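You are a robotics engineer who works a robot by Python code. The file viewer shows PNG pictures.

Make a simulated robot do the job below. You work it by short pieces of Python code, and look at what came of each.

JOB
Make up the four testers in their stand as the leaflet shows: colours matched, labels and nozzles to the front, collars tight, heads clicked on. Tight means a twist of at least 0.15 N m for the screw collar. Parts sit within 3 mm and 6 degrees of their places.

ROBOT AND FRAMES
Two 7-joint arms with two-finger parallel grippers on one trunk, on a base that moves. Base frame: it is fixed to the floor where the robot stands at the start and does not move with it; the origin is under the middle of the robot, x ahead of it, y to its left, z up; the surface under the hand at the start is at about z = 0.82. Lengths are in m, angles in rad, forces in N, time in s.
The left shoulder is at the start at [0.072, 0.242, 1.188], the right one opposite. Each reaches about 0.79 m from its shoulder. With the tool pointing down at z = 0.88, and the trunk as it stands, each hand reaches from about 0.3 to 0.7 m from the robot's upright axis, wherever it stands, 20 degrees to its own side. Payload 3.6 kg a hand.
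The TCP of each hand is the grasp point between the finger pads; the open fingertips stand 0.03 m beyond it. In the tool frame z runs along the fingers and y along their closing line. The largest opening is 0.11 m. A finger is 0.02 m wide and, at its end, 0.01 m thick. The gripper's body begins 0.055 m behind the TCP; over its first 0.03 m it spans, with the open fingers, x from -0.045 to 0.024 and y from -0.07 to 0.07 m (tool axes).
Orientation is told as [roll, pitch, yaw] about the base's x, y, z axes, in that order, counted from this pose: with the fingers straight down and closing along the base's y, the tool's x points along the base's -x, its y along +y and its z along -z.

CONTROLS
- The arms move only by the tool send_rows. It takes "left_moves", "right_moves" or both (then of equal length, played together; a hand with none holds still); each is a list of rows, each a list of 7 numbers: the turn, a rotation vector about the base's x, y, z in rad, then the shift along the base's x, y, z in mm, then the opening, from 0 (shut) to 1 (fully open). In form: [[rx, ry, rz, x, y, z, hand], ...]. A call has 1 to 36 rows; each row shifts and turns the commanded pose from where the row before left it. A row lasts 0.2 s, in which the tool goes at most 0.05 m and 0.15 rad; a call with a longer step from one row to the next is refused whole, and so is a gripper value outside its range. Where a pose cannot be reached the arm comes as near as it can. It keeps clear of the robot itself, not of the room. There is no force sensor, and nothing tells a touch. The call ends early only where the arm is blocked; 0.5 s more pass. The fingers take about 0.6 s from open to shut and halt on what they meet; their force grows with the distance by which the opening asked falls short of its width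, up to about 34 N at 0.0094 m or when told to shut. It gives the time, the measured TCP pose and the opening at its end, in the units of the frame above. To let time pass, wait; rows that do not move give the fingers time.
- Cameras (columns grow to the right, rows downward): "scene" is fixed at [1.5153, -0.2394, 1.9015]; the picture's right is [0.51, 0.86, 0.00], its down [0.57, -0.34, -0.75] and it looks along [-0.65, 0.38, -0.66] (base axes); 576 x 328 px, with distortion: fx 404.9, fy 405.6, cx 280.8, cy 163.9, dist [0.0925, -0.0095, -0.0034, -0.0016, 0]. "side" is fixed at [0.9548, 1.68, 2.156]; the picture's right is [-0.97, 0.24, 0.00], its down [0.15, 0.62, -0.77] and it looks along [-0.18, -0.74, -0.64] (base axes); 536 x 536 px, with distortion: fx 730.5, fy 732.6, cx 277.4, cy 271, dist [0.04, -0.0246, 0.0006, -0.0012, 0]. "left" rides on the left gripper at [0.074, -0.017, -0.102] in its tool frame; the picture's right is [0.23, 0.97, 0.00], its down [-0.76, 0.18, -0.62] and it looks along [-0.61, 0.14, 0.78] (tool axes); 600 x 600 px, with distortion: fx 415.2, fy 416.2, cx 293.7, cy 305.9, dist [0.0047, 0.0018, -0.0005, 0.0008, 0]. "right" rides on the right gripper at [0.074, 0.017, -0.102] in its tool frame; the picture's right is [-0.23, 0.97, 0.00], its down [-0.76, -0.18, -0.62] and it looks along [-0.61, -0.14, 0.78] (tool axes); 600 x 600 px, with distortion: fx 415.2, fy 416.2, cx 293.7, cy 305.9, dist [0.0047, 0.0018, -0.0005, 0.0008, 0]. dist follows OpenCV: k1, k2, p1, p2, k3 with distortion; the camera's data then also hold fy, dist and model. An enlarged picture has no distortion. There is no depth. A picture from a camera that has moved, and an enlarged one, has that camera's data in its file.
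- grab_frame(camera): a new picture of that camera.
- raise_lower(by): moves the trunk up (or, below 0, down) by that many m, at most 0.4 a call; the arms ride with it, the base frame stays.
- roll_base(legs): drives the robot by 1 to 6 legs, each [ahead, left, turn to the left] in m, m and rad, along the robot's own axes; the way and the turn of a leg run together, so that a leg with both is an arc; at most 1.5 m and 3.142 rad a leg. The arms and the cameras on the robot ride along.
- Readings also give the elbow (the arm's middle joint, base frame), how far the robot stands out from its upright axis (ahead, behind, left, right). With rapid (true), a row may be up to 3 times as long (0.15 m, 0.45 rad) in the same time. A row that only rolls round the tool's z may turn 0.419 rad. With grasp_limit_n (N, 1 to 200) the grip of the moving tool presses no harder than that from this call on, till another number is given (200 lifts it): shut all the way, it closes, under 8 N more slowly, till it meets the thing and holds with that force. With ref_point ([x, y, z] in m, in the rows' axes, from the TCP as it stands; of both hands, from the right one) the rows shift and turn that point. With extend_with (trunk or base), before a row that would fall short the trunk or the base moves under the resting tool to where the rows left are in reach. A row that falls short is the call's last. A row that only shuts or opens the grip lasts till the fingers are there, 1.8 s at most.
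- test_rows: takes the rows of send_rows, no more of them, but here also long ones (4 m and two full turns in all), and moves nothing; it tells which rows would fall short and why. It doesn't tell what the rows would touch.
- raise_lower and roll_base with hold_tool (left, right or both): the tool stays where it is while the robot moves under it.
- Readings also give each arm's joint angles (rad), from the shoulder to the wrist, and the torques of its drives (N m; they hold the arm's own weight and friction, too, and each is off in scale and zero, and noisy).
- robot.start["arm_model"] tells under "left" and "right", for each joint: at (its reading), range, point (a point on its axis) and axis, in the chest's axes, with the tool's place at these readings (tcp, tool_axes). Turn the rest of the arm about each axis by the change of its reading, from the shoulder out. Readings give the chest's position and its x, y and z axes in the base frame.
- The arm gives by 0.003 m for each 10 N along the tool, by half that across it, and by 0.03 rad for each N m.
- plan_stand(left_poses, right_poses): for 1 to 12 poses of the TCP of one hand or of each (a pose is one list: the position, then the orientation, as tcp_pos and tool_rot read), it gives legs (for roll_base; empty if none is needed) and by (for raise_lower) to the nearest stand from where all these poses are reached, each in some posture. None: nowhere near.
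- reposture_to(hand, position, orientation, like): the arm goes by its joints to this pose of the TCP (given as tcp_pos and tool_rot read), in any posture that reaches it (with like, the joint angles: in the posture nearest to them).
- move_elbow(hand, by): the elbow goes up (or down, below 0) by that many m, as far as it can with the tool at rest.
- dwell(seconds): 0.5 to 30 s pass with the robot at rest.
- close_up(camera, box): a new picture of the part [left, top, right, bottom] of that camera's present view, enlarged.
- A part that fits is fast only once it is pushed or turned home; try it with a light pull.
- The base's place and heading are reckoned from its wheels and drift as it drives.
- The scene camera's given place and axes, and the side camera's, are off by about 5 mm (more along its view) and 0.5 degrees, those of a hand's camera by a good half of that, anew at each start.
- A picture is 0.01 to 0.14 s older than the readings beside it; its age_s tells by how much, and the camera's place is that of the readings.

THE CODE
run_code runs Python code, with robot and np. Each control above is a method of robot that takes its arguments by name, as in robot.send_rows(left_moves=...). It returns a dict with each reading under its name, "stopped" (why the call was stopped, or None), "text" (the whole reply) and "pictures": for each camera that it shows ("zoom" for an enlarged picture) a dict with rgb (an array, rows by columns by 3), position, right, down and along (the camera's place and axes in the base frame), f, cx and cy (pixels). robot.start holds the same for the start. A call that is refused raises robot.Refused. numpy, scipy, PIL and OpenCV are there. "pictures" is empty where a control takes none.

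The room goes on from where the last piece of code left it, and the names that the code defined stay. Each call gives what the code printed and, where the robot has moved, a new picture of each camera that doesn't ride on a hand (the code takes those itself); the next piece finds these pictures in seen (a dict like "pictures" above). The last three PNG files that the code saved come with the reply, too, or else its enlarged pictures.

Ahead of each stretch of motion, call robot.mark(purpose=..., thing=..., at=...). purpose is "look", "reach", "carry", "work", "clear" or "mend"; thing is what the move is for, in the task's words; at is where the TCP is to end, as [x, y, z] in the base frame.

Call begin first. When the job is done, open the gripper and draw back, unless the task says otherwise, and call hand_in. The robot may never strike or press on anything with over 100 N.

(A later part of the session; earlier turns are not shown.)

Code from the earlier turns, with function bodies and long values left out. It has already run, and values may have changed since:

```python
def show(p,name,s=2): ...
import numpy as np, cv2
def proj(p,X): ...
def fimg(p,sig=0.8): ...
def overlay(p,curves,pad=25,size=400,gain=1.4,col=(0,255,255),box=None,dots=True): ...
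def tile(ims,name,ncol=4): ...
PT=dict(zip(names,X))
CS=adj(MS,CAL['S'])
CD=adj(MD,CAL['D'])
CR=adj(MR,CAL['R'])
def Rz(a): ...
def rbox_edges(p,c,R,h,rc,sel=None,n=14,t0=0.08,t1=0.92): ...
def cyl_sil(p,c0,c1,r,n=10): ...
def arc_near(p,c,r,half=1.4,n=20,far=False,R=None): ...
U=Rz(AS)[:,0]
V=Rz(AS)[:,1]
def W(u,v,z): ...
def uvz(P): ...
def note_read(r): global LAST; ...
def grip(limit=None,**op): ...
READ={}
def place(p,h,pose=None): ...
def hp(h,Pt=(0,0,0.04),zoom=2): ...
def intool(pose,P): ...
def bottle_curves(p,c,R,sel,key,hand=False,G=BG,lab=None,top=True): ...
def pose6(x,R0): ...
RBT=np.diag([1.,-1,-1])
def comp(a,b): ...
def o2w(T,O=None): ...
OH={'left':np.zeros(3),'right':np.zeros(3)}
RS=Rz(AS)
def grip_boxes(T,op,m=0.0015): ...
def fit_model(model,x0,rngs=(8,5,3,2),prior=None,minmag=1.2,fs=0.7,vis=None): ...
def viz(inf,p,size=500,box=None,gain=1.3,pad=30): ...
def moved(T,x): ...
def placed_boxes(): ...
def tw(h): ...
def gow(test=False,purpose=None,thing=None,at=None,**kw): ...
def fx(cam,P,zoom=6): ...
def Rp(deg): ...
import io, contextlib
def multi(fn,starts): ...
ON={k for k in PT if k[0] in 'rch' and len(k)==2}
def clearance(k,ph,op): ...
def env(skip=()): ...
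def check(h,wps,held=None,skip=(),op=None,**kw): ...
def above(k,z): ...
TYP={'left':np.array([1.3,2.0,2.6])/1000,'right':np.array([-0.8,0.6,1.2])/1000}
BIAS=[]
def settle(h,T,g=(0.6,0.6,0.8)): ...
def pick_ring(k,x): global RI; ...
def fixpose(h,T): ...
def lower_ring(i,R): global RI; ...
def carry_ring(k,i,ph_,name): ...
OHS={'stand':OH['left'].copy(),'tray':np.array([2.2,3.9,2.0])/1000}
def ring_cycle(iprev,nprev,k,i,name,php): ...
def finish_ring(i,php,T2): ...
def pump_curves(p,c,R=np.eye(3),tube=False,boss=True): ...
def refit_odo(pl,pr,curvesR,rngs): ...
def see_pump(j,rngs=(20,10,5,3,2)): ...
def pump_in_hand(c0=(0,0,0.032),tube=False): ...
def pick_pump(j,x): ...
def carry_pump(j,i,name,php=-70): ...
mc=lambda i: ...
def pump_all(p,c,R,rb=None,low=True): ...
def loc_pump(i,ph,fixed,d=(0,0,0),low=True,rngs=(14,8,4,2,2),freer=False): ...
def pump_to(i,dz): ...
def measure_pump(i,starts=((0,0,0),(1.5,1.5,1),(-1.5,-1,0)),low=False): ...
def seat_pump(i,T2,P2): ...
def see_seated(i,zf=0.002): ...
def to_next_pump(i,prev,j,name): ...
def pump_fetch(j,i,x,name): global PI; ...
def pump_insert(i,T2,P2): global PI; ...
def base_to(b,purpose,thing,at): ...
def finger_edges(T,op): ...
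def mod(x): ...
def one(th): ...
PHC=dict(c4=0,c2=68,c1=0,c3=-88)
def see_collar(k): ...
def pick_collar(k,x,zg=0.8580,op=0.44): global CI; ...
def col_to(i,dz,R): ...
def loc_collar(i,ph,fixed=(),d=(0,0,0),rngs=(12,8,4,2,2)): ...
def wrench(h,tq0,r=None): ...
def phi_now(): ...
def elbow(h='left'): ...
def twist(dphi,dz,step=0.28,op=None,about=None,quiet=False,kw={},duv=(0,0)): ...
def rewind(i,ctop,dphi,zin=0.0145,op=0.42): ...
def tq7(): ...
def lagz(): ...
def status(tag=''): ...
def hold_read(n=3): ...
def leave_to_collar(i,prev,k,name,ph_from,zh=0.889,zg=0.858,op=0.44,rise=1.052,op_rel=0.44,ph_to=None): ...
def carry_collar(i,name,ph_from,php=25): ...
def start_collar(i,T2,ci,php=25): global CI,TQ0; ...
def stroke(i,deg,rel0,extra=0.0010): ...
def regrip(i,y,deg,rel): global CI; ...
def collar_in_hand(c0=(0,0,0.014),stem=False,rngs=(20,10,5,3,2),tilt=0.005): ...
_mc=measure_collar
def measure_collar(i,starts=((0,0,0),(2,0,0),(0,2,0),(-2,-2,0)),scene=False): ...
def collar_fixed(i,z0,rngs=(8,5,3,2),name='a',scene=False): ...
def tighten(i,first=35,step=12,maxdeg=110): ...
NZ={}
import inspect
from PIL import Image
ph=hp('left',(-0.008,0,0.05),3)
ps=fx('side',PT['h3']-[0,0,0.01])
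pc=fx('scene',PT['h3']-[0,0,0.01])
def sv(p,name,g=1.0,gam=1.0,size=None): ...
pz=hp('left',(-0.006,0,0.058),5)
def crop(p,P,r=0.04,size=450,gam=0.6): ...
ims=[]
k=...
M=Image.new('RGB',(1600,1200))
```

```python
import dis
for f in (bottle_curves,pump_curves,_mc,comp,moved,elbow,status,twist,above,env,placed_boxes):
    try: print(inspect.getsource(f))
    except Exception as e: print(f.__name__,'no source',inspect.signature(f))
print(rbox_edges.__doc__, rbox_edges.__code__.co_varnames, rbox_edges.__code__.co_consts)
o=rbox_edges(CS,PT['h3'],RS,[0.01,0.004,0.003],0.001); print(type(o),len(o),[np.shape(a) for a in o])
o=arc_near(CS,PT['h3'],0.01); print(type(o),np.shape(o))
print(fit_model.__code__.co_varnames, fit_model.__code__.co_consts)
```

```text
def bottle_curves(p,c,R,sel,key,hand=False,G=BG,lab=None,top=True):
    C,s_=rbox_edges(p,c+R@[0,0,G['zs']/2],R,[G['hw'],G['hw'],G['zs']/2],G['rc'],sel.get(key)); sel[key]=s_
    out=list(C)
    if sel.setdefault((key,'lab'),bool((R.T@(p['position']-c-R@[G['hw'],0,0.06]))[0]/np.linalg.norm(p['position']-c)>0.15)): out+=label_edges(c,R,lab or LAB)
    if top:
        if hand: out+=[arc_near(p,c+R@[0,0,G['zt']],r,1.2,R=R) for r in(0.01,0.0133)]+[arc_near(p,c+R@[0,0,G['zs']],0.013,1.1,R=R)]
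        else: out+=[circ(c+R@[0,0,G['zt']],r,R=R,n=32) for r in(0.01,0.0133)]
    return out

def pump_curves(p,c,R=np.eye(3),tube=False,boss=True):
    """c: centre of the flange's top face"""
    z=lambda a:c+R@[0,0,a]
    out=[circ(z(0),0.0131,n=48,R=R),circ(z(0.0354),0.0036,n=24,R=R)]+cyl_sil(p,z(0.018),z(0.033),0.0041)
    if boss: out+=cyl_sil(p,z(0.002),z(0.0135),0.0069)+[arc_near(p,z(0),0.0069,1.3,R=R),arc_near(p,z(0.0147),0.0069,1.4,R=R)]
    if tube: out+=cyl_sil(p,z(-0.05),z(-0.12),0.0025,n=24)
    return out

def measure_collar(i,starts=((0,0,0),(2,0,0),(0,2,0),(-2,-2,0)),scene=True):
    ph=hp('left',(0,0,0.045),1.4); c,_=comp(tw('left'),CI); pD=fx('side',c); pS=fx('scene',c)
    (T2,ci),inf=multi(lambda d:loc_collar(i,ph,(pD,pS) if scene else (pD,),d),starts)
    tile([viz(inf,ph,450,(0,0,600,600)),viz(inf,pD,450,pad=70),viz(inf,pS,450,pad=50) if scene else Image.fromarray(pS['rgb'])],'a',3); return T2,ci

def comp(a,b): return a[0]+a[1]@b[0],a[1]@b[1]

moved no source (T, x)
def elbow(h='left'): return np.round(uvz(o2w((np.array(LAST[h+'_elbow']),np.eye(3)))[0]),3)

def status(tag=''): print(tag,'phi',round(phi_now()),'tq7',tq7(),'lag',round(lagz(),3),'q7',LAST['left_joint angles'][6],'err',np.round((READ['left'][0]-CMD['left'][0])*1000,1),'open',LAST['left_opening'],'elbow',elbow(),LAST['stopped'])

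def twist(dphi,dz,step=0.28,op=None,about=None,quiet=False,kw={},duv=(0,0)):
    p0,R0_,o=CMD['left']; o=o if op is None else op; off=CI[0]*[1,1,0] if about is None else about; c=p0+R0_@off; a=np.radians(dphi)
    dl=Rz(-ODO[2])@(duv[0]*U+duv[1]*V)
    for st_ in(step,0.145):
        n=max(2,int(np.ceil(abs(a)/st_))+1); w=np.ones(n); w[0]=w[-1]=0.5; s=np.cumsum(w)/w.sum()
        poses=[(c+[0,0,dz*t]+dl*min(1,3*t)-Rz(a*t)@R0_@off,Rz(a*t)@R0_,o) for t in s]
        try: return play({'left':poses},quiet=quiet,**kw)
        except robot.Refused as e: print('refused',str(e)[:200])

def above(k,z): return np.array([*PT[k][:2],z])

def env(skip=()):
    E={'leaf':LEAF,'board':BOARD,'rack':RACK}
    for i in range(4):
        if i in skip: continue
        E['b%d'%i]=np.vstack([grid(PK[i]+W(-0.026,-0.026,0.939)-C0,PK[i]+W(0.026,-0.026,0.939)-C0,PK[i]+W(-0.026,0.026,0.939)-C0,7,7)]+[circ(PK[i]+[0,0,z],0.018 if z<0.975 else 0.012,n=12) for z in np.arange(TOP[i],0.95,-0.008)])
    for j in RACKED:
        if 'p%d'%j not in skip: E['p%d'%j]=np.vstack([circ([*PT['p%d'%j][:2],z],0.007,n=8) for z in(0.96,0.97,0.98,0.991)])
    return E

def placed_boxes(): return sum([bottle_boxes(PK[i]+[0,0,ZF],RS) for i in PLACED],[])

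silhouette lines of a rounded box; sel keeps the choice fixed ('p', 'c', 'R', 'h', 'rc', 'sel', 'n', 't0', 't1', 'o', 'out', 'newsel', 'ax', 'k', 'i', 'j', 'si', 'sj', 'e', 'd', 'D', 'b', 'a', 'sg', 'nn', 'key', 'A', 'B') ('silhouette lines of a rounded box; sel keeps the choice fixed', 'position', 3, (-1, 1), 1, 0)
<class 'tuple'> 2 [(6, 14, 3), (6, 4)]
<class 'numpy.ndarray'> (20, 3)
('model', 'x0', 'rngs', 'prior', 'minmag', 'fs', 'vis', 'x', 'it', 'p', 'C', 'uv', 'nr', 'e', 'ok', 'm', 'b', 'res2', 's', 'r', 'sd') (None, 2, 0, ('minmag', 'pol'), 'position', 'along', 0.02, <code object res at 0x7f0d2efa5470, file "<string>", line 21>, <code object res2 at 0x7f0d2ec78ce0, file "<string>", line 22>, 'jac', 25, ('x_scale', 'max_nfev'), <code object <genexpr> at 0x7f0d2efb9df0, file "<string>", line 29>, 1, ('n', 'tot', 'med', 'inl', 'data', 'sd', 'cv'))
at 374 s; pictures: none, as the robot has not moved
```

```python
HG=dict(r1=0.0105,r3=0.012,H=0.022,L=0.035,w=0.004,t=0.003,zn=0.018,hs=0.011)
HK=list(HG)
def head_boxes(b,R,G=HG):
    return [(b+R@[(G['L']+0.010)/2,0,G['zn']],R,[(G['L']-0.010)/2,G['w'],G['t']])]+[(b+R@[0,0,G['H']/2],R@Rz(a),[0.0098,0.004,G['H']/2-0.0005]) for a in(0,np.pi/4,np.pi/2,3*np.pi/4)]
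def head_curves(p,b,R,sel,key,G=HG,base=True):
    """b: centre of the head's underside, R: x along the nozzle. list of (curve,occluders)"""
    z=lambda a:b+R@[0,0,a]; hb=head_boxes(b,R,G); nb=hb[:1]
    out=[(arc_near(p,z(G['H']-0.0012),G['r3'],1.55,n=36,far=True,R=R),nb)]
    if base:
        out+=[(arc_near(p,z(0.0003),G['r1'],1.45,n=30,R=R),nb)]
    d=(p['position']-b); el=abs(d@R[:,2])/np.linalg.norm(d)
    if el<0.8 and base: out+=[(C,nb) for C in cyl_sil(p,z(0.001),z(0.006),G['r1'],n=5)]
    C,s_=rbox_edges(p,b+R@[(G['L']+0.011)/2,0,G['zn']],R,[(G['L']-0.011)/2,G['w'],G['t']],0.0012,sel.get(key),n=10); sel[key]=s_
    out+=[(c,hb[1:]) for c in C if np.mean((c-b)@R[:,0])>0.014]
    return out
ZT=0.824
NZd={'h1':70.4,'h2':77.1,'h3':83.2,'h4':86.4}
sel={}
def mod(x):
    G=dict(zip(HK,x[13:21])); out=[]
    for j,k in enumerate(('h1','h2','h3','h4')):
        b=np.array([x[3*j],x[3*j+1],x[12]]); R=RS@Rz(x[3*j+2])
        for n,p in (('S',CS),('D',CD))+((('R',CR),) if j<2 else ()):
            out+=[(p,C,o) for C,o in head_curves(p,b,R,sel,(k,n),G)]
    return out
x0=np.r_[np.concatenate([[*PT[k][:2],np.radians(NZd[k])] for k in('h1','h2','h3','h4')]),ZT,list(HG.values())]
x,inf=fit_model(mod,x0,rngs=(8,5,3,2,2),prior=lambda x:[(x[20]-0.011)/0.001,(x[12]-ZT)/0.003])
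print(inf['n'],inf['med'],inf['inl'],{k:round(v*1000,2) for k,v in zip(HK,x[13:])},x[12])
for j in range(4): print(np.round(uvz([*x[3*j:3*j+2],0]),4),np.degrees(x[3*j+2]))
ims=[]
for p in(CS,CD,CR):
    for j in (0,2) if p is not CR else (0,1):
        uv=proj(p,[*x[3*j:3*j+2],0.836])[0]; w=0.04*p['f']/np.dot(np.array([*x[3*j:3*j+2],0.836])-p['position'],p['along'])
        ims.append(viz(inf,p,450,(uv[0]-w,uv[1]-w,uv[0]+w,uv[1]+w),gain=2))
tile(ims,'a',3)
```

```text
1097 0.14 0.96 {'r1': np.float64(10.74), 'r3': np.float64(12.18), 'H': np.float64(22.42), 'L': np.float64(35.66), 'w': np.float64(4.24), 't': np.float64(3.46), 'zn': np.float64(17.84), 'hs': np.float64(11.0)} 0.8236228721999876
[-0.1334 -0.4867  0.    ] 70.39670851937791
[-0.0902 -0.4077  0.    ] 77.84120417437222
[ 0.0173 -0.4426  0.    ] 85.33356634404652
[ 0.0111 -0.5369  0.    ] 89.50046841613008
at 374 s; pictures: a.png
```

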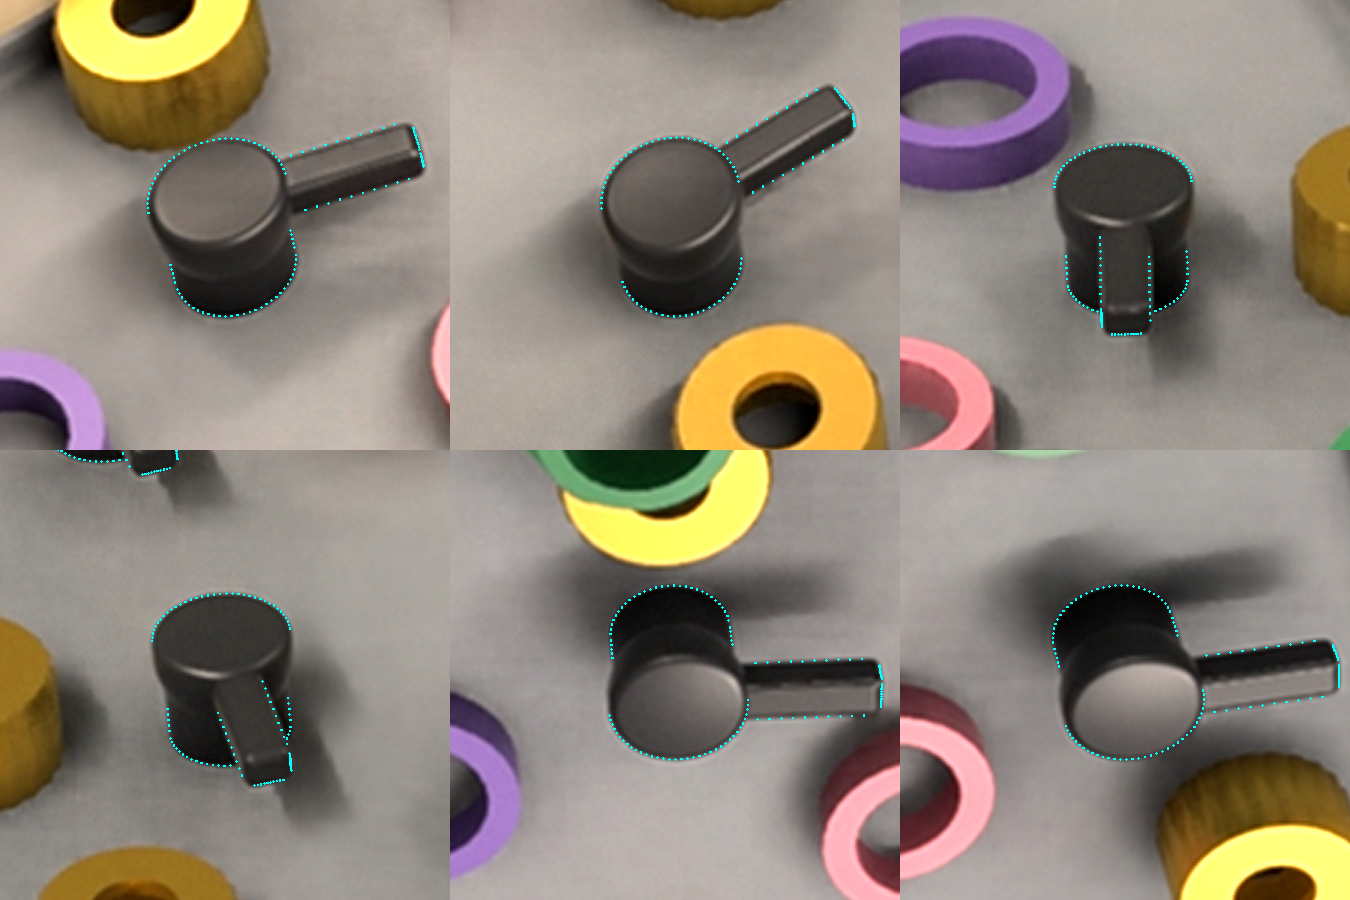

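```python
HGF=dict(zip(HK,x[13:21])); HG=dict(r1=0.0106,r3=0.01205,H=0.0223,L=0.0355,w=0.0041,t=0.0033,zn=0.0178,hs=0.011)
HB0={k:(np.array([x[3*j],x[3*j+1],0.8238]),x[3*j+2]) for j,k in enumerate(('h1','h2','h3','h4'))}
for k in HB0: PT[k]=HB0[k][0]+[0,0,0.022]; PHC[k]=np.degrees(HB0[k][1])-180
def head_fixed(k,cams=('side','scene')):
    b0,a0=HB0[k]; ps=[fx(c,b0+[0,0,0.012]) for c in cams]; sel={}; gb=grip_boxes(tw('left'),LAST['left_opening'],0.002)
    def mod(x):
        return [(p,C,o+gb) for n,p in enumerate(ps) for C,o in head_curves(p,b0+[x[0],x[1],0],RS@Rz(a0+x[2]),sel,n,HGF)]
    x,inf=fit_model(mod,np.zeros(3),rngs=(8,5,3,2)); print(k,'moved since start',np.round(RS.T@[x[0],x[1],0]*1000,2),round(np.degrees(x[2]),2),inf['n'],inf['inl'])
    return x,inf,ps
def loc_head(k,ph,d=(0,0,0),rngs=(20,12,6,3,2,2)):
    """true tool pose from the hand picture of head k standing on the tray"""
    T0=tw('left'); T0=(T0[0]+RS@np.array(d)/1000,T0[1]); sel={}; op=LAST['left_opening']; fimg(ph); b,a=HB0[k]
    def mod(x):
        T=moved(T0,x); q=place(ph,'left',T); gb=grip_boxes(T,op)
        return [(q,C,o+gb) for C,o in head_curves(q,b,RS@Rz(a),sel,0,HG)]
    x,inf=fit_model(mod,np.zeros(6),rngs=rngs,prior=lambda x:x/np.array([.01,.01,.001,.002,.002,.05]))
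    T=moved(T0,x); print('deg',np.round(np.degrees(x[3:6]),2),'tool-head',np.round(RS.T@(T[0]-b)*1000,2),'head in tool',np.round(intool(T,b)*1000,2),inf['n'],inf['med'],inf['inl'])
    return T,inf
def measure_head(k,starts=((0,0,0),(2.5,0,0),(-2.5,0,0),(0,2.5,0),(0,-2.5,0))):
    ph=hp('left',(-0.008,0,0.05),3)
    T,inf=multi(lambda d:loc_head(k,ph,d),starts); _,i2,ps=head_fixed(k,('side',))
    tile([viz(inf,ph,600,(0,0,600,600),gain=2.5),viz(i2,ps[0],600,pad=60,gain=2)],'a',2); return T
T=measure_head('h3'); print(uvz(tw('left')[0]),uvz(o2w(READ['left'])[0]))
```

```text
83 deg [ 0.06  0.01 -0.23] tool-head [-1.39  1.7  67.19] head in tool [ 1.58 -1.6  67.19] 104 0.32 0.8
70 deg [ 0.07 -0.01 -3.06] tool-head [-1.33  1.72 67.26] head in tool [ 1.55 -1.59 67.26] 95 0.36 0.74
83 deg [ 0.06  0.01 -0.23] tool-head [-1.39  1.7  67.19] head in tool [ 1.58 -1.6  67.19] 104 0.32 0.8
70 deg [ 0.07 -0.01 -3.06] tool-head [-1.33  1.72 67.26] head in tool [ 1.55 -1.59 67.26] 95 0.36 0.74
83 deg [ 0.06  0.01 -0.23] tool-head [-1.39  1.7  67.19] head in tool [ 1.58 -1.6  67.19] 104 0.32 0.8
h3 moved since start [1.14 2.01 0.  ] -0.0 105 0.99
[ 0.0168 -0.4412  0.892 ] [ 0.0165 -0.4404  0.8936]
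at 374 s; pictures: a.png
```

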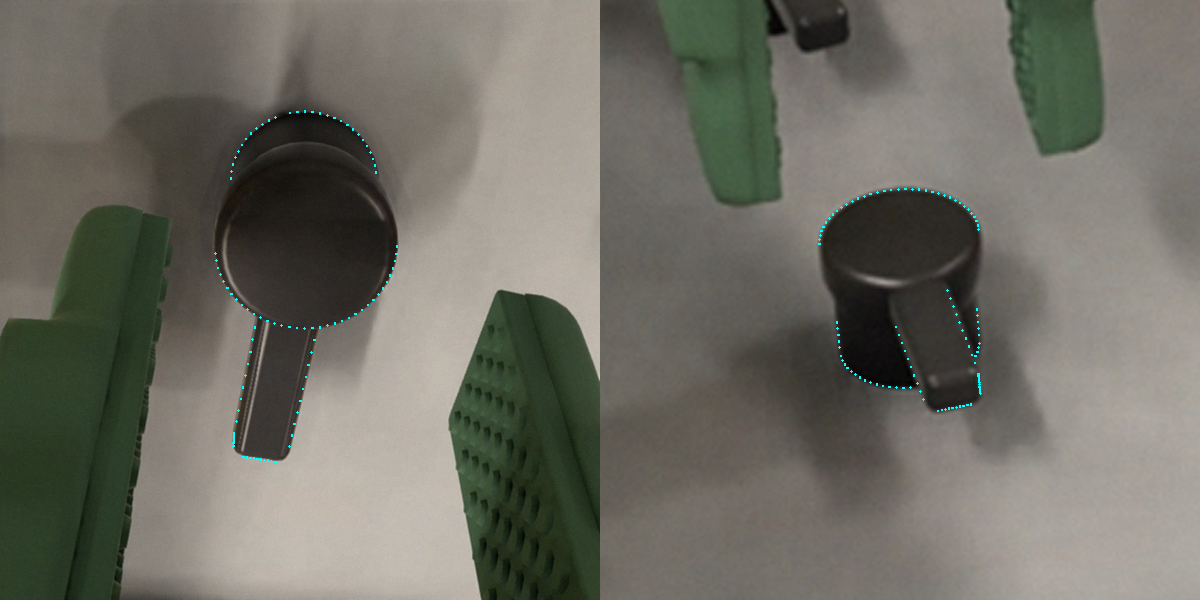

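```python
ims=[]
for k in ('h1','h2','h3','h4'):
    for c in ('side','scene'):
        try:
            x_,i_,ps=head_fixed(k,(c,)); print('   ',c); ims.append(viz(i_,ps[0],300,pad=60,gain=2))
        except Exception as e: print(k,c,'failed',e)
tile(ims,'a',4)
# tray corner then and now
P=W(0.075,-0.37,0.826)
p=fx('side',P); tile([crop(CD,P,0.05,600),crop(p,P,0.05,600)],'b',2)
```

```text
h1 moved since start [1.13 1.77 0.  ] 0.06 107 0.9
    side
h1 moved since start [1.23 1.45 0.  ] -0.08 115 0.86
    scene
h2 moved since start [1.25 1.93 0.  ] 0.02 107 0.96
    side
numpy/_core/fromnumeric.py:3860: RuntimeWarning: Mean of empty slice.
  return _methods._mean(a, axis=axis, dtype=dtype,
numpy/_core/_methods.py:144: RuntimeWarning: invalid value encountered in scalar divide
  ret = ret.dtype.type(ret / rcount)
<string>:29: RuntimeWarning: Mean of empty slice.
h2 moved since start [0. 0. 0.] 0.0 0 nan
    scene
h3 moved since start [1.14 2.02 0.  ] -0.01 105 0.99
    side
h3 moved since start [-0.67 -0.45  0.  ] -60400181.29 17 0.82
    scene
h4 moved since start [0.86 1.89 0.  ] -0.51 38 0.95
    side
h4 moved since start [1.16 1.55 0.  ] 0.09 106 1.0
    scene
at 374 s; pictures: a.png, b.png
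```

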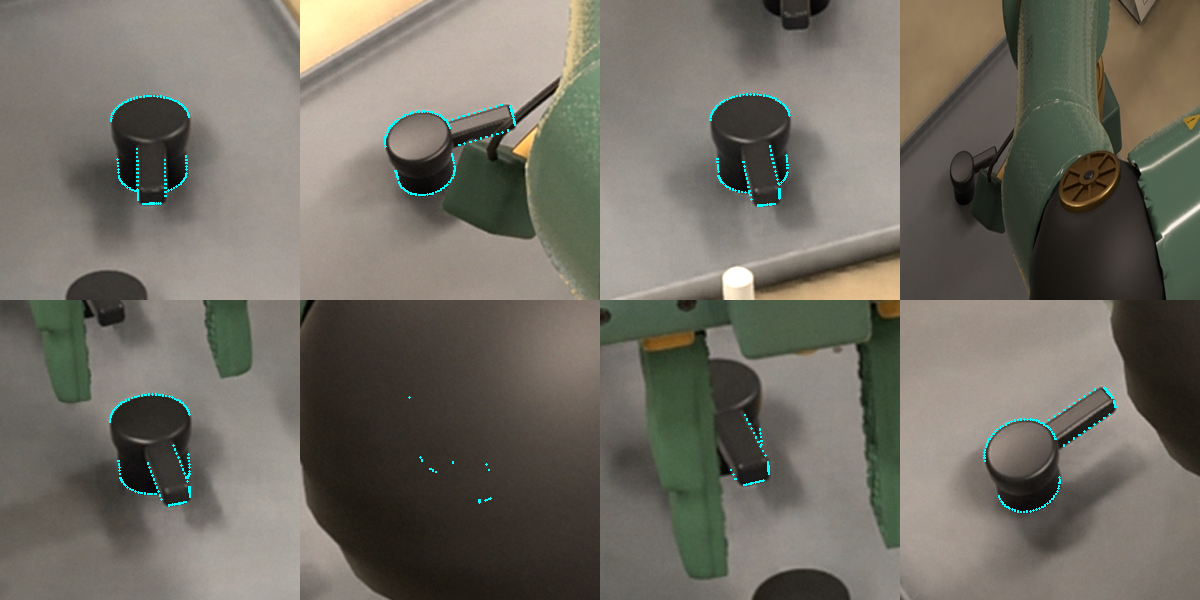

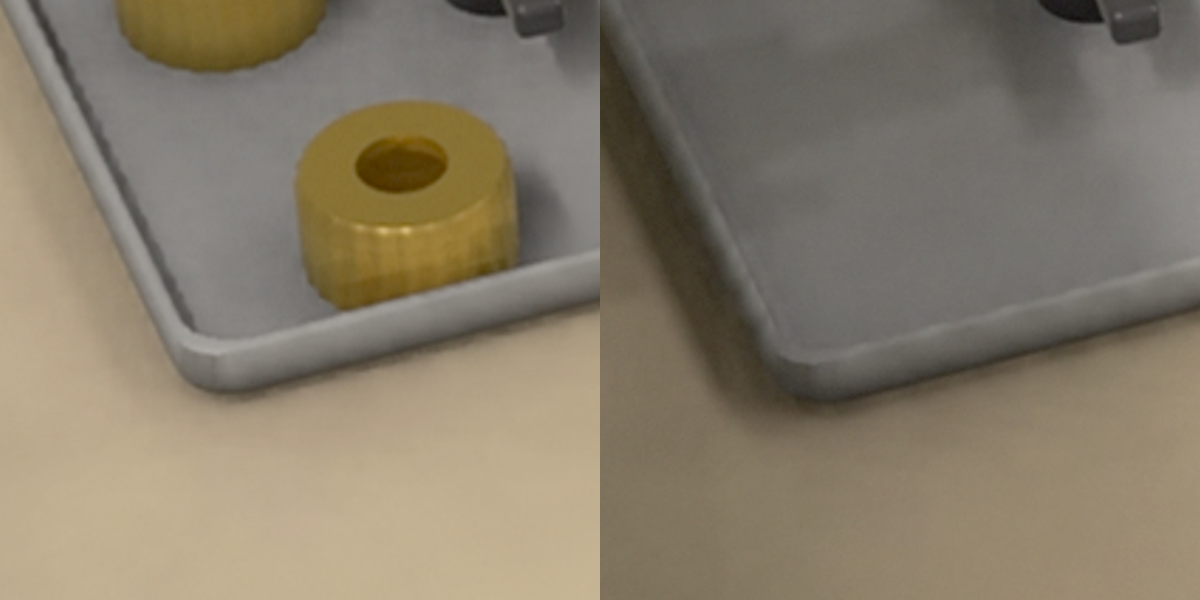

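```python
for k in HB0:
    HB0[k]=(HB0[k][0]+RS@[0.00115,0.0017,0],HB0[k][1]); PT[k]=HB0[k][0]+[0,0,0.022]
ph=hp('left',(-0.008,0,0.05),3); fimg(ph); T0=tw('left'); sel={}; b,a=HB0['h3']; op=LAST['left_opening']
def mod(x):
    T=moved(T0,x); q=place(ph,'left',T); gb=grip_boxes(T,op); G=dict(zip(HK,np.array(list(HG.values()))+x[6:14]))
    return [(q,C,o+gb) for C,o in head_curves(q,b,RS@Rz(a),sel,0,G)]
x,inf=fit_model(mod,np.r_[RS@[-0.0,0.002,0],np.zeros(11)],rngs=(20,12,8,6,3,2,2),prior=lambda x:x/np.array([.01,.01,.001,.002,.002,.05,.0002,.0002,.0003,.0005,.0005,.0003,.0003,.001]))
T=moved(T0,x); print(np.round(np.degrees(x[3:6]),2),np.round(intool(T,b)*1000,2),dict(zip(HK,np.round((np.array(list(HG.values()))+x[6:14])*1000,2))),inf['n'],inf['med'],inf['inl'])
tile([viz(inf,ph,900,(100,50,520,470),gain=2.5)],'a',1)
```

```text
[ 0.01 -0.03 -0.2 ] [ 1.01 -1.43 68.07] {'r1': np.float64(10.85), 'r3': np.float64(12.11), 'H': np.float64(22.14), 'L': np.float64(35.38), 'w': np.float64(4.22), 't': np.float64(3.06), 'zn': np.float64(17.81), 'hs': np.float64(11.0)} 106 0.23 0.96
at 374 s; pictures: a.png
```

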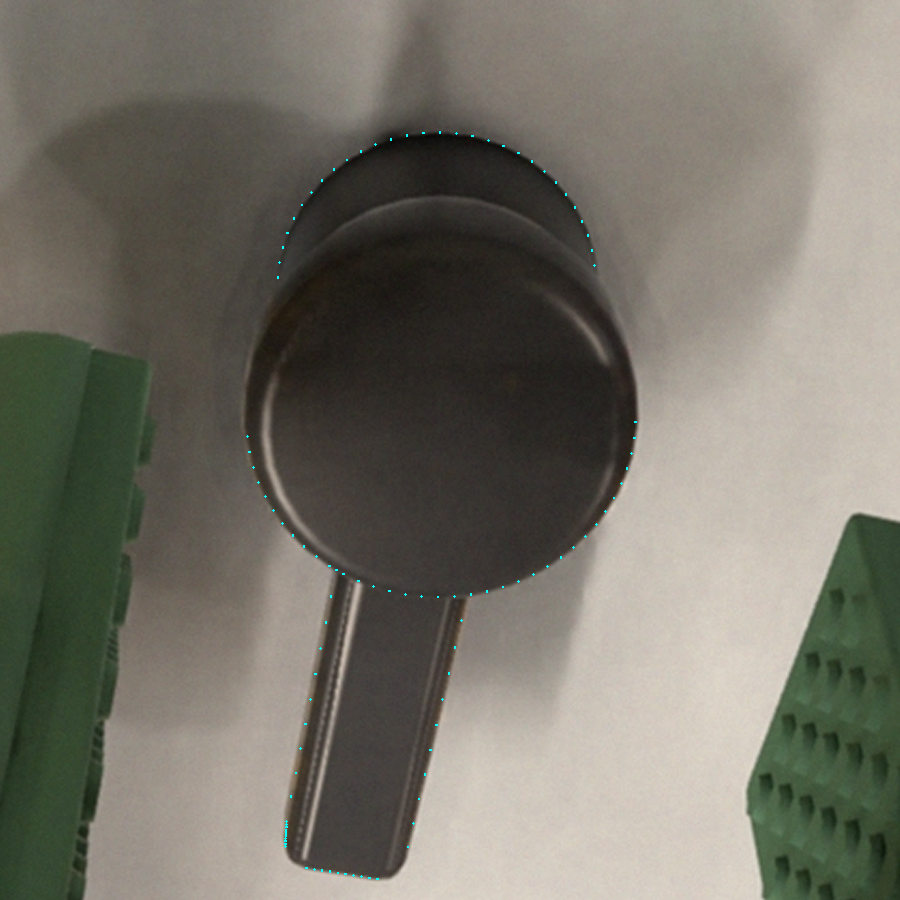

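```python
HG=dict(zip(HK,np.array(list(HG.values()))+x[6:14])); Th=T
import types
names=[k for k,v in globals().items() if isinstance(v,types.FunctionType)]
print(names)
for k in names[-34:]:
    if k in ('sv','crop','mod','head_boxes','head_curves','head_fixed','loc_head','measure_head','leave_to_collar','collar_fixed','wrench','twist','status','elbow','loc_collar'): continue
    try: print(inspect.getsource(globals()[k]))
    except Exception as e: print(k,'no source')
print(OH,OHS,TYP,BIAS[-14:])
```

```text
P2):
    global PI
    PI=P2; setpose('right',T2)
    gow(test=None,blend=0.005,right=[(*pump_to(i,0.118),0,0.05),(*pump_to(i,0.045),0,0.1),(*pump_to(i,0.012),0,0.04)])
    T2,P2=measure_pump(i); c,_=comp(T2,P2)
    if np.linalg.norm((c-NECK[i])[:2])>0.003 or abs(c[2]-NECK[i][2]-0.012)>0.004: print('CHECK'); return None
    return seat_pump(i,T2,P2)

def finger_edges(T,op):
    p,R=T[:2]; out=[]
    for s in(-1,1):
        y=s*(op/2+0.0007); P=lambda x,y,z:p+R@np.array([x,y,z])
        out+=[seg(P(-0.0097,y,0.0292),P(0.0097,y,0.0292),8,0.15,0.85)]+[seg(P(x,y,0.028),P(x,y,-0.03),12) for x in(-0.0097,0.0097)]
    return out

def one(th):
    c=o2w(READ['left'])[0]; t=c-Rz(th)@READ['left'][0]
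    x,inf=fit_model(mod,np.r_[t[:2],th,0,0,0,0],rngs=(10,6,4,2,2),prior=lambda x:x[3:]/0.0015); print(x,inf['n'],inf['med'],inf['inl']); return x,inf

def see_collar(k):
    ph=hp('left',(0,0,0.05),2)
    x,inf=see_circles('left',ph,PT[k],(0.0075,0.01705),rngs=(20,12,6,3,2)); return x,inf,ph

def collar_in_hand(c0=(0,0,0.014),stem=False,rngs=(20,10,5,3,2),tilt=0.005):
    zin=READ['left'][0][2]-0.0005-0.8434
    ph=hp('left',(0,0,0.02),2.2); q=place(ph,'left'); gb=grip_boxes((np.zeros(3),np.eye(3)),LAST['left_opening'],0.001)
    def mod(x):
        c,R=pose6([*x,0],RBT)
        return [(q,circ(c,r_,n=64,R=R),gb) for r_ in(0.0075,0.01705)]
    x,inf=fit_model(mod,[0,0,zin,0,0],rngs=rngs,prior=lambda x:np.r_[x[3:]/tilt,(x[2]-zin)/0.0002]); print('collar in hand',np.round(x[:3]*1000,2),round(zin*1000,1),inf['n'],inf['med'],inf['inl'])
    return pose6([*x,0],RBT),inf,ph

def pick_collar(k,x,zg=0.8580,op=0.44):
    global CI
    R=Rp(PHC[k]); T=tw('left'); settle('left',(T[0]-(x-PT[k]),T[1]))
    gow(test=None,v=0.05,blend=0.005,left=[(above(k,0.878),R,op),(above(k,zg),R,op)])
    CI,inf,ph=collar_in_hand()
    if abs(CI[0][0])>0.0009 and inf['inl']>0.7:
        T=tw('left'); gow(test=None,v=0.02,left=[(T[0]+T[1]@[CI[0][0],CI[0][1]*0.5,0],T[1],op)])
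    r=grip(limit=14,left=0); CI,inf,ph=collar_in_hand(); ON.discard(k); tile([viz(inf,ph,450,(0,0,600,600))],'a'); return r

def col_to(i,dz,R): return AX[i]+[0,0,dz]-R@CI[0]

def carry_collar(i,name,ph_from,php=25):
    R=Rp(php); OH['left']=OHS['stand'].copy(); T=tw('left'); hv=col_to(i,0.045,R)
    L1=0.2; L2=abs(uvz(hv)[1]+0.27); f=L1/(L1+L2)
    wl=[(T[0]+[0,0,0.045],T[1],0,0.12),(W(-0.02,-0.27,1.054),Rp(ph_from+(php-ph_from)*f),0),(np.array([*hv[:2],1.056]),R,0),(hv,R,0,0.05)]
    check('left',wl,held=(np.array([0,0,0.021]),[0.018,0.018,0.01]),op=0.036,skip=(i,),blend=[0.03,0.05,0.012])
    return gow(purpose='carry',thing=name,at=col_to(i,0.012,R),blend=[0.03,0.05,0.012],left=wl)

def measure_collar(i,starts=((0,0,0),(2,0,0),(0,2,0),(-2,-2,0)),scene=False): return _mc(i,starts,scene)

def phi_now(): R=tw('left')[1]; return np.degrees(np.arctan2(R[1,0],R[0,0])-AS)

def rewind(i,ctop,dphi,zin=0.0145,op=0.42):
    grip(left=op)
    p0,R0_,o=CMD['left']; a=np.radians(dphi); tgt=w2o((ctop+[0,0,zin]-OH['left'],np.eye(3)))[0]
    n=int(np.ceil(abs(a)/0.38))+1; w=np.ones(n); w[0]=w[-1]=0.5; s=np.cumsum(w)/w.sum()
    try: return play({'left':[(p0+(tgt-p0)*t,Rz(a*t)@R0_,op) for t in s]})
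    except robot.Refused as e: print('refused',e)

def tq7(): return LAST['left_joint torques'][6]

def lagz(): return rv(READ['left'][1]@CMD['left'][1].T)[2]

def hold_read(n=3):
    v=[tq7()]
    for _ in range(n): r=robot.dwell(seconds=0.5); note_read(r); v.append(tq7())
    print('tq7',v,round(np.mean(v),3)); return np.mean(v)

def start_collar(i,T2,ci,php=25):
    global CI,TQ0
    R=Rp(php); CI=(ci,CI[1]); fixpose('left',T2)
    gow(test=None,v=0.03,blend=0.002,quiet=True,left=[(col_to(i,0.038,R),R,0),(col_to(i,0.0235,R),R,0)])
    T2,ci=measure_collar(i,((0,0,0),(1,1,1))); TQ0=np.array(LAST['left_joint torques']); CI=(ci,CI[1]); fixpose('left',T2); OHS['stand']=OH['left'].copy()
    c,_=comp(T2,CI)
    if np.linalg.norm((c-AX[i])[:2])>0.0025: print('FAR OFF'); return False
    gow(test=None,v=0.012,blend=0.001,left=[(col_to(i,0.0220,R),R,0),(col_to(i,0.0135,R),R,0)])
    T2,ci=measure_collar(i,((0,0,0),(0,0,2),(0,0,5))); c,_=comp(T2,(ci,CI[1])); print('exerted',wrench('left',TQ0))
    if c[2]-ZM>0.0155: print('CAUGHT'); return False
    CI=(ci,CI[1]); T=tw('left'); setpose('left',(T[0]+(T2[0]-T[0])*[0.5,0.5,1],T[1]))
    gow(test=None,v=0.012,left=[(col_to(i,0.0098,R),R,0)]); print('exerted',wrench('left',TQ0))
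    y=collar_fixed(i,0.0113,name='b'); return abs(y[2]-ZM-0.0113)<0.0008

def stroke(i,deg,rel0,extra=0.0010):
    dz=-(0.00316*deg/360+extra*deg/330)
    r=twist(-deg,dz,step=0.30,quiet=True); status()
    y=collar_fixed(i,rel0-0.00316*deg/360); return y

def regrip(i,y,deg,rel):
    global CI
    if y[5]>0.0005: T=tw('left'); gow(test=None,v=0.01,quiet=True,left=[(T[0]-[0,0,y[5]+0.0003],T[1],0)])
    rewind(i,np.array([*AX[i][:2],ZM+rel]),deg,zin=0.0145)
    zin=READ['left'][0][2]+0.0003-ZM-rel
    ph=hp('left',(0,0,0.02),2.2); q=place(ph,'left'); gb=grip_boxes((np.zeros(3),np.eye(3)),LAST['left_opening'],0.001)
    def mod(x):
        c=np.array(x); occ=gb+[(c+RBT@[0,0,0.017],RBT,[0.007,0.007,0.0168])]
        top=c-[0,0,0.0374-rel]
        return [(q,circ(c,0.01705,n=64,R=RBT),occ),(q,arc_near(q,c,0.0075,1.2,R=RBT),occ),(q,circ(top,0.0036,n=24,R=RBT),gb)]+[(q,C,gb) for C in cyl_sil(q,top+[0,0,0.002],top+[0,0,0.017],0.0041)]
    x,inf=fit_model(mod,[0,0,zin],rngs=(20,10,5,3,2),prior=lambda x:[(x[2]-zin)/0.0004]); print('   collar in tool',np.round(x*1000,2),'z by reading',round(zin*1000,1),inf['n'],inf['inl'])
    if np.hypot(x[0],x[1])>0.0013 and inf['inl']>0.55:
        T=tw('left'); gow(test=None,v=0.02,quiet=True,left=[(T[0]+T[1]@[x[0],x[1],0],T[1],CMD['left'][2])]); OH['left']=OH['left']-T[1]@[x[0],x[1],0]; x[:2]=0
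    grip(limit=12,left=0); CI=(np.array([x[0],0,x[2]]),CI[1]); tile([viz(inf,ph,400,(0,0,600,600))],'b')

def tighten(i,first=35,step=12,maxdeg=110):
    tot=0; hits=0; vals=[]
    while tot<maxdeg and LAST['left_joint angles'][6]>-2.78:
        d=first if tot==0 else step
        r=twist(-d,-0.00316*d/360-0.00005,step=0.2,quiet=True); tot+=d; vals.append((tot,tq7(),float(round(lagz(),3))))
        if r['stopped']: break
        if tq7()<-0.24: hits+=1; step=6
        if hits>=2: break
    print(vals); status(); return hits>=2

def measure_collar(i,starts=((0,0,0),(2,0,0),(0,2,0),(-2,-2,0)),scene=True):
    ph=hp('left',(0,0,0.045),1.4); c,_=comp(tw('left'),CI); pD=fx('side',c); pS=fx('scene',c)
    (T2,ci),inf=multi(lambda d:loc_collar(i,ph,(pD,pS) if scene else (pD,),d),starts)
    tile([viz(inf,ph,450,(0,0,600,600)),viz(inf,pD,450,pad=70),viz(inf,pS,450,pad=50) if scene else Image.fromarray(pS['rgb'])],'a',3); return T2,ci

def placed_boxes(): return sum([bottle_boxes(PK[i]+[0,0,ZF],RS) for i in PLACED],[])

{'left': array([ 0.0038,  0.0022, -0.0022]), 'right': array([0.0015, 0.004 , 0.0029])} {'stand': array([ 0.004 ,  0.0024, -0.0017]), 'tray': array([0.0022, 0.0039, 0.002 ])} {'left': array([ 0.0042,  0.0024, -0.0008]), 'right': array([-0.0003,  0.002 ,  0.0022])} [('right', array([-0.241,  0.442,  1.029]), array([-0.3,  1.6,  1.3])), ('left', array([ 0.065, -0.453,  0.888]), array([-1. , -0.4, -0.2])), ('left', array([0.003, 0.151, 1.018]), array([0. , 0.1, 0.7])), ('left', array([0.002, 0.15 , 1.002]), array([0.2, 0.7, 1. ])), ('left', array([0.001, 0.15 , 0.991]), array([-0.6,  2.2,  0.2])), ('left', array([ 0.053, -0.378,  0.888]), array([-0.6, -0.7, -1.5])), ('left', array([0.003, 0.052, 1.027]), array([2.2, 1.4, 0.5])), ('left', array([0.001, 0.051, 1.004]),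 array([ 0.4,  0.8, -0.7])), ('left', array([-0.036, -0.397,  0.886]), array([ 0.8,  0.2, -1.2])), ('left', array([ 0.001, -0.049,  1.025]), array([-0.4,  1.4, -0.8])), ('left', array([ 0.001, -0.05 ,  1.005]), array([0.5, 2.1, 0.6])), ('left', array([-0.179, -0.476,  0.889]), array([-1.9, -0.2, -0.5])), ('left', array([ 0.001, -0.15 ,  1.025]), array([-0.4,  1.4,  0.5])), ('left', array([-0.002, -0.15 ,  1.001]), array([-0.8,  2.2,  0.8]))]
at 374 s; pictures: none, as the robot has not moved
```

```python
RHT=np.diag([-1.,1,-1])
def head_in_hand(x0=None,zin=None,rngs=(24,14,8,4,3,2),tilt=0.004,zs=0.0005,ph=None):
    zin=READ['left'][0][2]-0.0010-0.8238 if zin is None else zin
    ph=hp('left',(-0.008,0,0.018),2.2) if ph is None else ph
    q=place(ph,'left'); gb=grip_boxes((np.zeros(3),np.eye(3)),LAST['left_opening'],0.0012)
    def one(s0):
        sel={}
        def mod(x):
            b,R=pose6(x,RHT); return [(q,C,o+gb) for C,o in head_curves(q,b,R,sel,0,HG)]
        return fit_model(mod,s0,rngs=rngs,prior=lambda x:np.r_[x[3:5]/tilt,(x[2]-zin)/zs,x[5]/0.2])
    c=np.zeros(6) if x0 is None else np.array(x0); c[2]=zin
    with contextlib.redirect_stdout(io.StringIO()): x,inf=multi(one,[c+np.array(d) for d in([0]*6,[.0015,0,0,0,0,0],[-.0015,0,0,0,0,0],[0,.001,0,0,0,0],[0,-.001,0,0,0,0],[0,0,0,0,0,.04],[0,0,0,0,0,-.04])])
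    print('head in hand',np.round(x[:3]*1000,2),'deg',np.round(np.degrees(x[3:]),2),'z by reading',round(zin*1000,1),inf['n'],inf['med'],inf['inl'])
    return x,inf,ph
def down_to_head(k,T,zg=0.8575,op=0.35):
    R=Rp(PHC[k]); settle('left',(T[0],tw('left')[1]))
    gow(test=None,v=0.05,blend=0.005,left=[(above(k,0.879),R,op),(above(k,zg),R,op)])
    x,inf,ph=head_in_hand(); tile([viz(inf,ph,700,(0,0,600,600),gain=2.2)],'a',1); return x,inf
print(RBT)
xh,inf=down_to_head('h3',Th)
```

```text
[[ 1.  0.  0.]
 [ 0. -1.  0.]
 [ 0.  0. -1.]]
true-read [ 0.5  0.8 -1.7] OH [ 4.5  3.2 -2.5]
left read [0.8012 0.0137 0.8588] -cmd mm [ 3.8  1.1 -1.2] rot [ 0.001 -0.005  0.001] open 0.038 q [ 1.08  1.74 -1.49  2.    1.76 -1.21 -0.76] tq [3.29, 5.16, 5.0, 0.16, -0.05, -0.21, -0.02]
t 375.8 stopped None
head in hand [-1.01 -0.12 34.18] deg [ 0.03  0.09 -0.02] z by reading 34.0 103 0.18 0.88
at 376 s; pictures: scene, side, a.png
```

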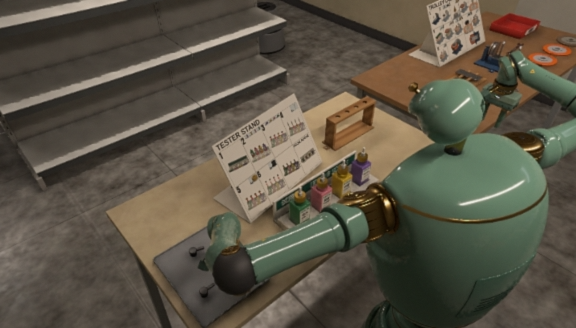

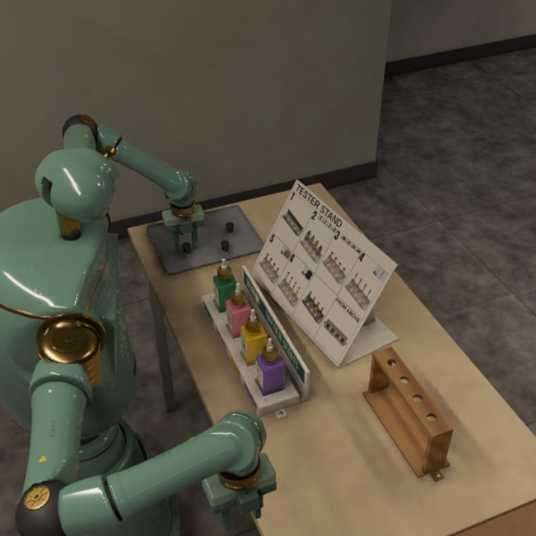

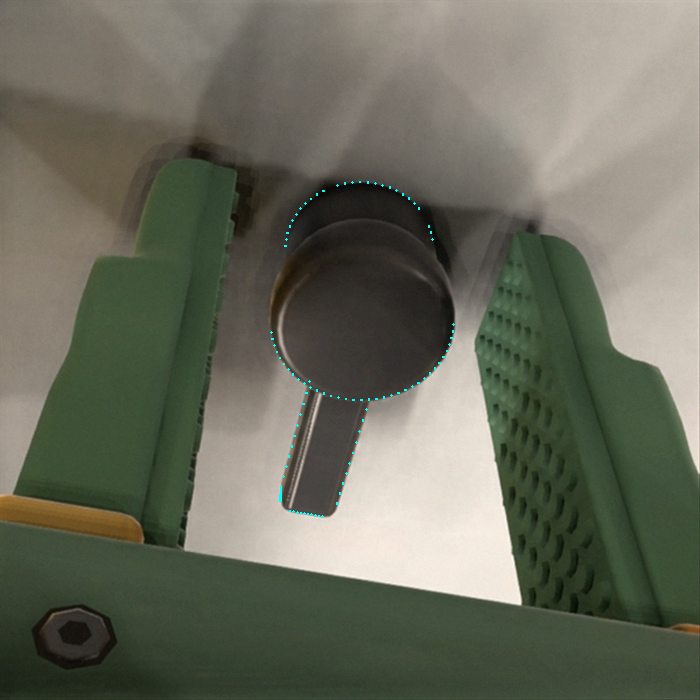

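```python
r=grip(limit=30,left=0)
xh,inf,ph=head_in_hand(xh); HI=pose6(xh,RHT)
pD=fx('side',PT['h3']); tile([viz(inf,ph,600,(0,0,600,600),gain=2.2),crop(pD,PT['h3'],0.05,600)],'a',2)
# stems now
for i in (3,):
    y=collar_fixed(i,0.005,scene=True,name='b'); print(uvz([y[3],y[4],0])*1000)
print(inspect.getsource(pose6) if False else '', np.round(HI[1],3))
```

```text
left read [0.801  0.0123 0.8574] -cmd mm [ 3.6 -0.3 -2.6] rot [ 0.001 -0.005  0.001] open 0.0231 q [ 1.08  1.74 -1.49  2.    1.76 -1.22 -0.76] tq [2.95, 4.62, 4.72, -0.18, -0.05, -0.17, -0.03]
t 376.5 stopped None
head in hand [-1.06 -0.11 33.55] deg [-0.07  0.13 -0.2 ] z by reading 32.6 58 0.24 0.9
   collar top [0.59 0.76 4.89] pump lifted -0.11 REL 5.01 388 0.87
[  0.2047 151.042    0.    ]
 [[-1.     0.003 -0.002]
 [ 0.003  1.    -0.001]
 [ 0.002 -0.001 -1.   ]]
at 377 s; pictures: scene, side, a.png, b.png
```

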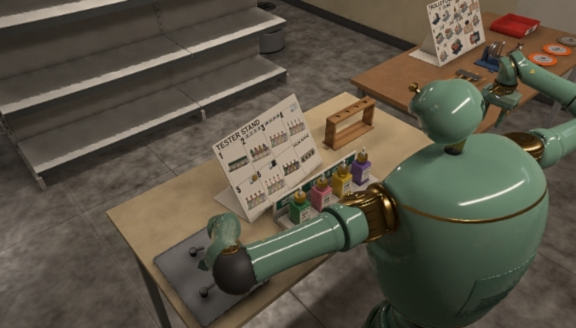

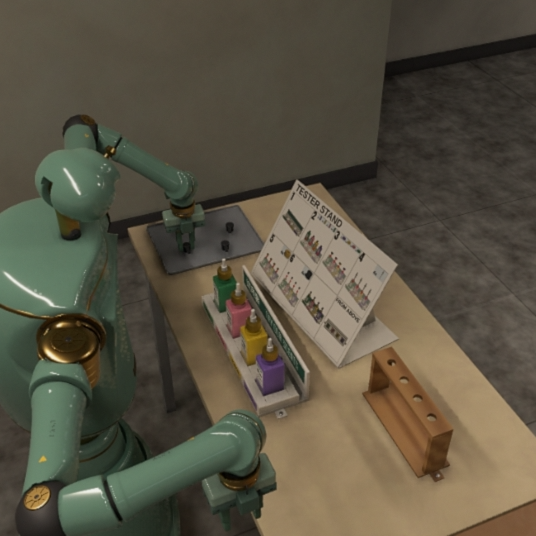

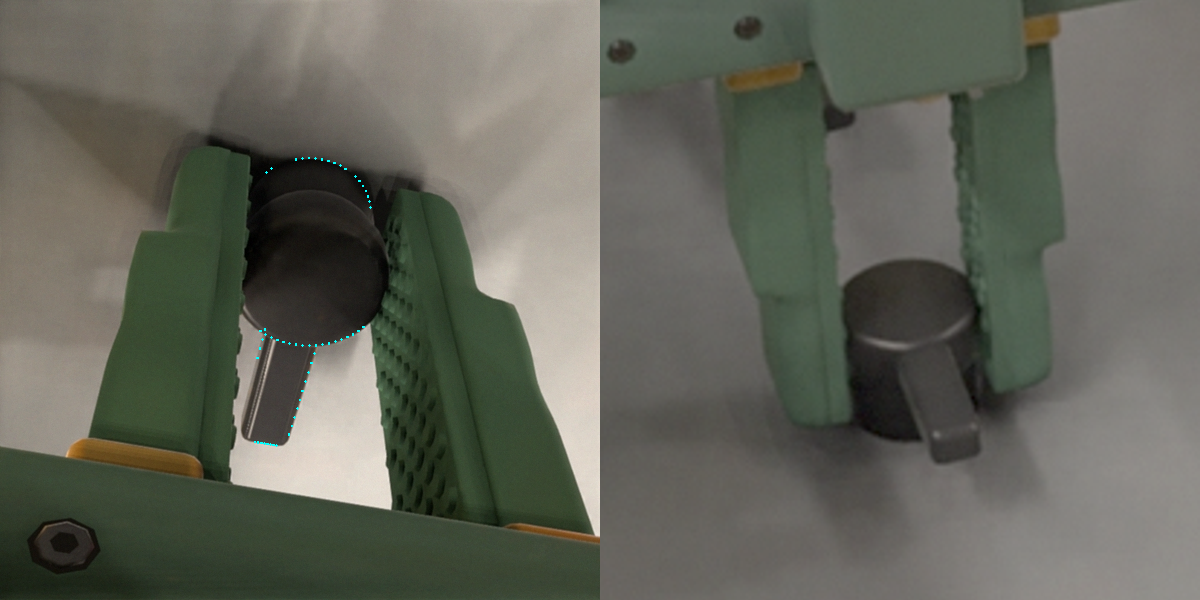

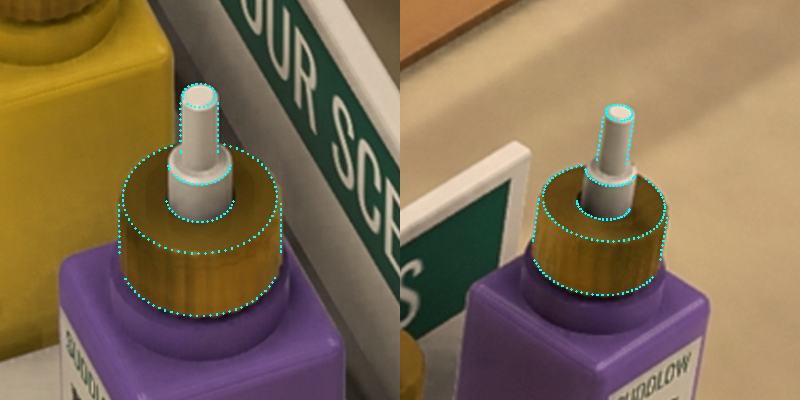

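```python
STEM={}; ZS=1.0025
STEM[3]=np.array([y[3],y[4],ZS])
def hR(): return RS@HI[1].T          # tool rotation which puts the head upright, nozzle to the front
def hRy():
    a=np.degrees(np.arctan2(HI[1][1,0],-HI[1][0,0])); R=Rp(-180)
    d=(R@HI[1])[:,0]; e=np.arctan2(d@V,d@U); return Rz(-e)@R
def head_to(i,dz,R=None):
    R=hRy() if R is None else R
    return STEM[i]+[0,0,dz]-R@HI[0],R
def carry_head(i,k,name,test=False,zt=1.060):
    T=tw('left'); hv,R=head_to(i,0.013); f0=PHC[k]
    old=OH['left'].copy(); OH['left']=OHS['stand'].copy(); T=tw('left')
    L1=0.2; L2=abs(uvz(hv)[1]+0.27); f=L1/(L1+L2)
    wl=[(T[0]+[0,0,0.045],T[1],0,0.12),(W(-0.02,-0.27,zt),Rp(f0+(-180-f0)*f),0),(np.array([*hv[:2],zt+0.004]),R,0),(hv,R,0,0.05)]
    check('left',wl,held=(np.array([-0.012,0,0.0225]),[0.024,0.012,0.0115]),op=0.024,skip=(i,),blend=[0.03,0.05,0.01])
    r=gow(test=test,purpose='carry',thing=name,at=head_to(i,-0.010)[0],blend=[0.03,0.05,0.01],left=wl)
    if test: OH['left']=old
    return r
ON.discard('h3')
carry_head(3,'h3','first head onto the lavender tester',test=True)
print(np.degrees(np.arctan2((hRy()@HI[1])[:,0]@V,(hRy()@HI[1])[:,0]@U)))
```

```text
clear mm left {'b0': (24, 28), 'b1': (25, 36), 'b2': (26, 44)}
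TEST 22 rows: every row is in reach
-9.0038790381152e-16
at 377 s; pictures: scene, side
```

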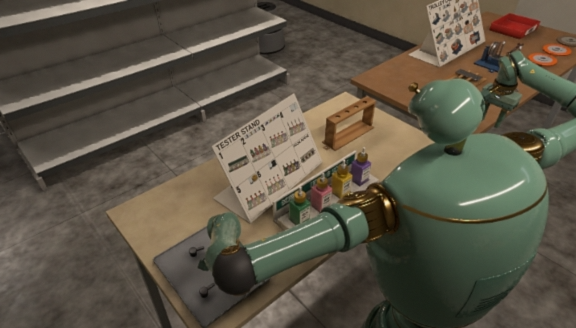

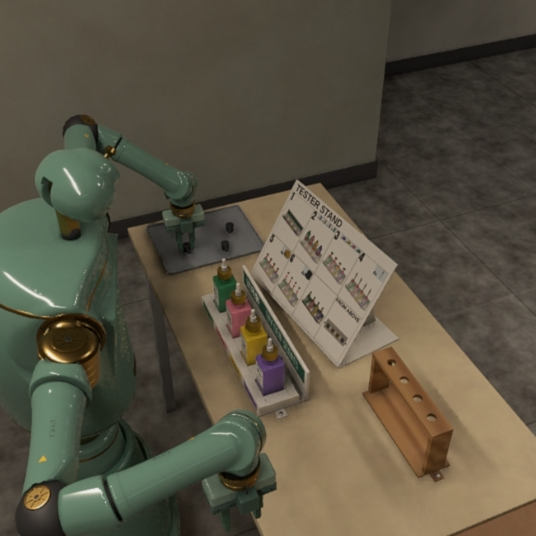

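```python
r=carry_head(3,'h3','first head onto the lavender tester'); status()
ph=hp('left',(-0.008,0,0.04),2); b,_=comp(tw('left'),HI); pD=fx('side',b); pS=fx('scene',b)
sv(ph,'a',1.2,0.7,800); tile([crop(pD,b,0.05,600),crop(pS,b,0.05,600)],'b',2)
```

```text
clear mm left {'b0': (24, 28), 'b1': (25, 36), 'b2': (26, 44)}
TEST 22 rows: every row is in reach
left read [0.6443 0.5859 1.05  ] -cmd mm [ 3.   1.2 -0.7] rot [-0.007  0.001 -0.002] open 0.0231 q [ 1.59 -0.04 -1.24  1.4   2.29 -2.4  -0.6 ] tq [13.59, -1.09, 5.28, 0.57, -0.04, -0.22, -0.01]
t 381.8 stopped None
 phi -180 tq7 -0.01 lag -0.002 q7 -0.602 err [ 3.   1.2 -0.7] open 0.0231 elbow [ 0.008 -0.128  1.162] None
at 382 s; pictures: scene, side, a.png, b.png
```

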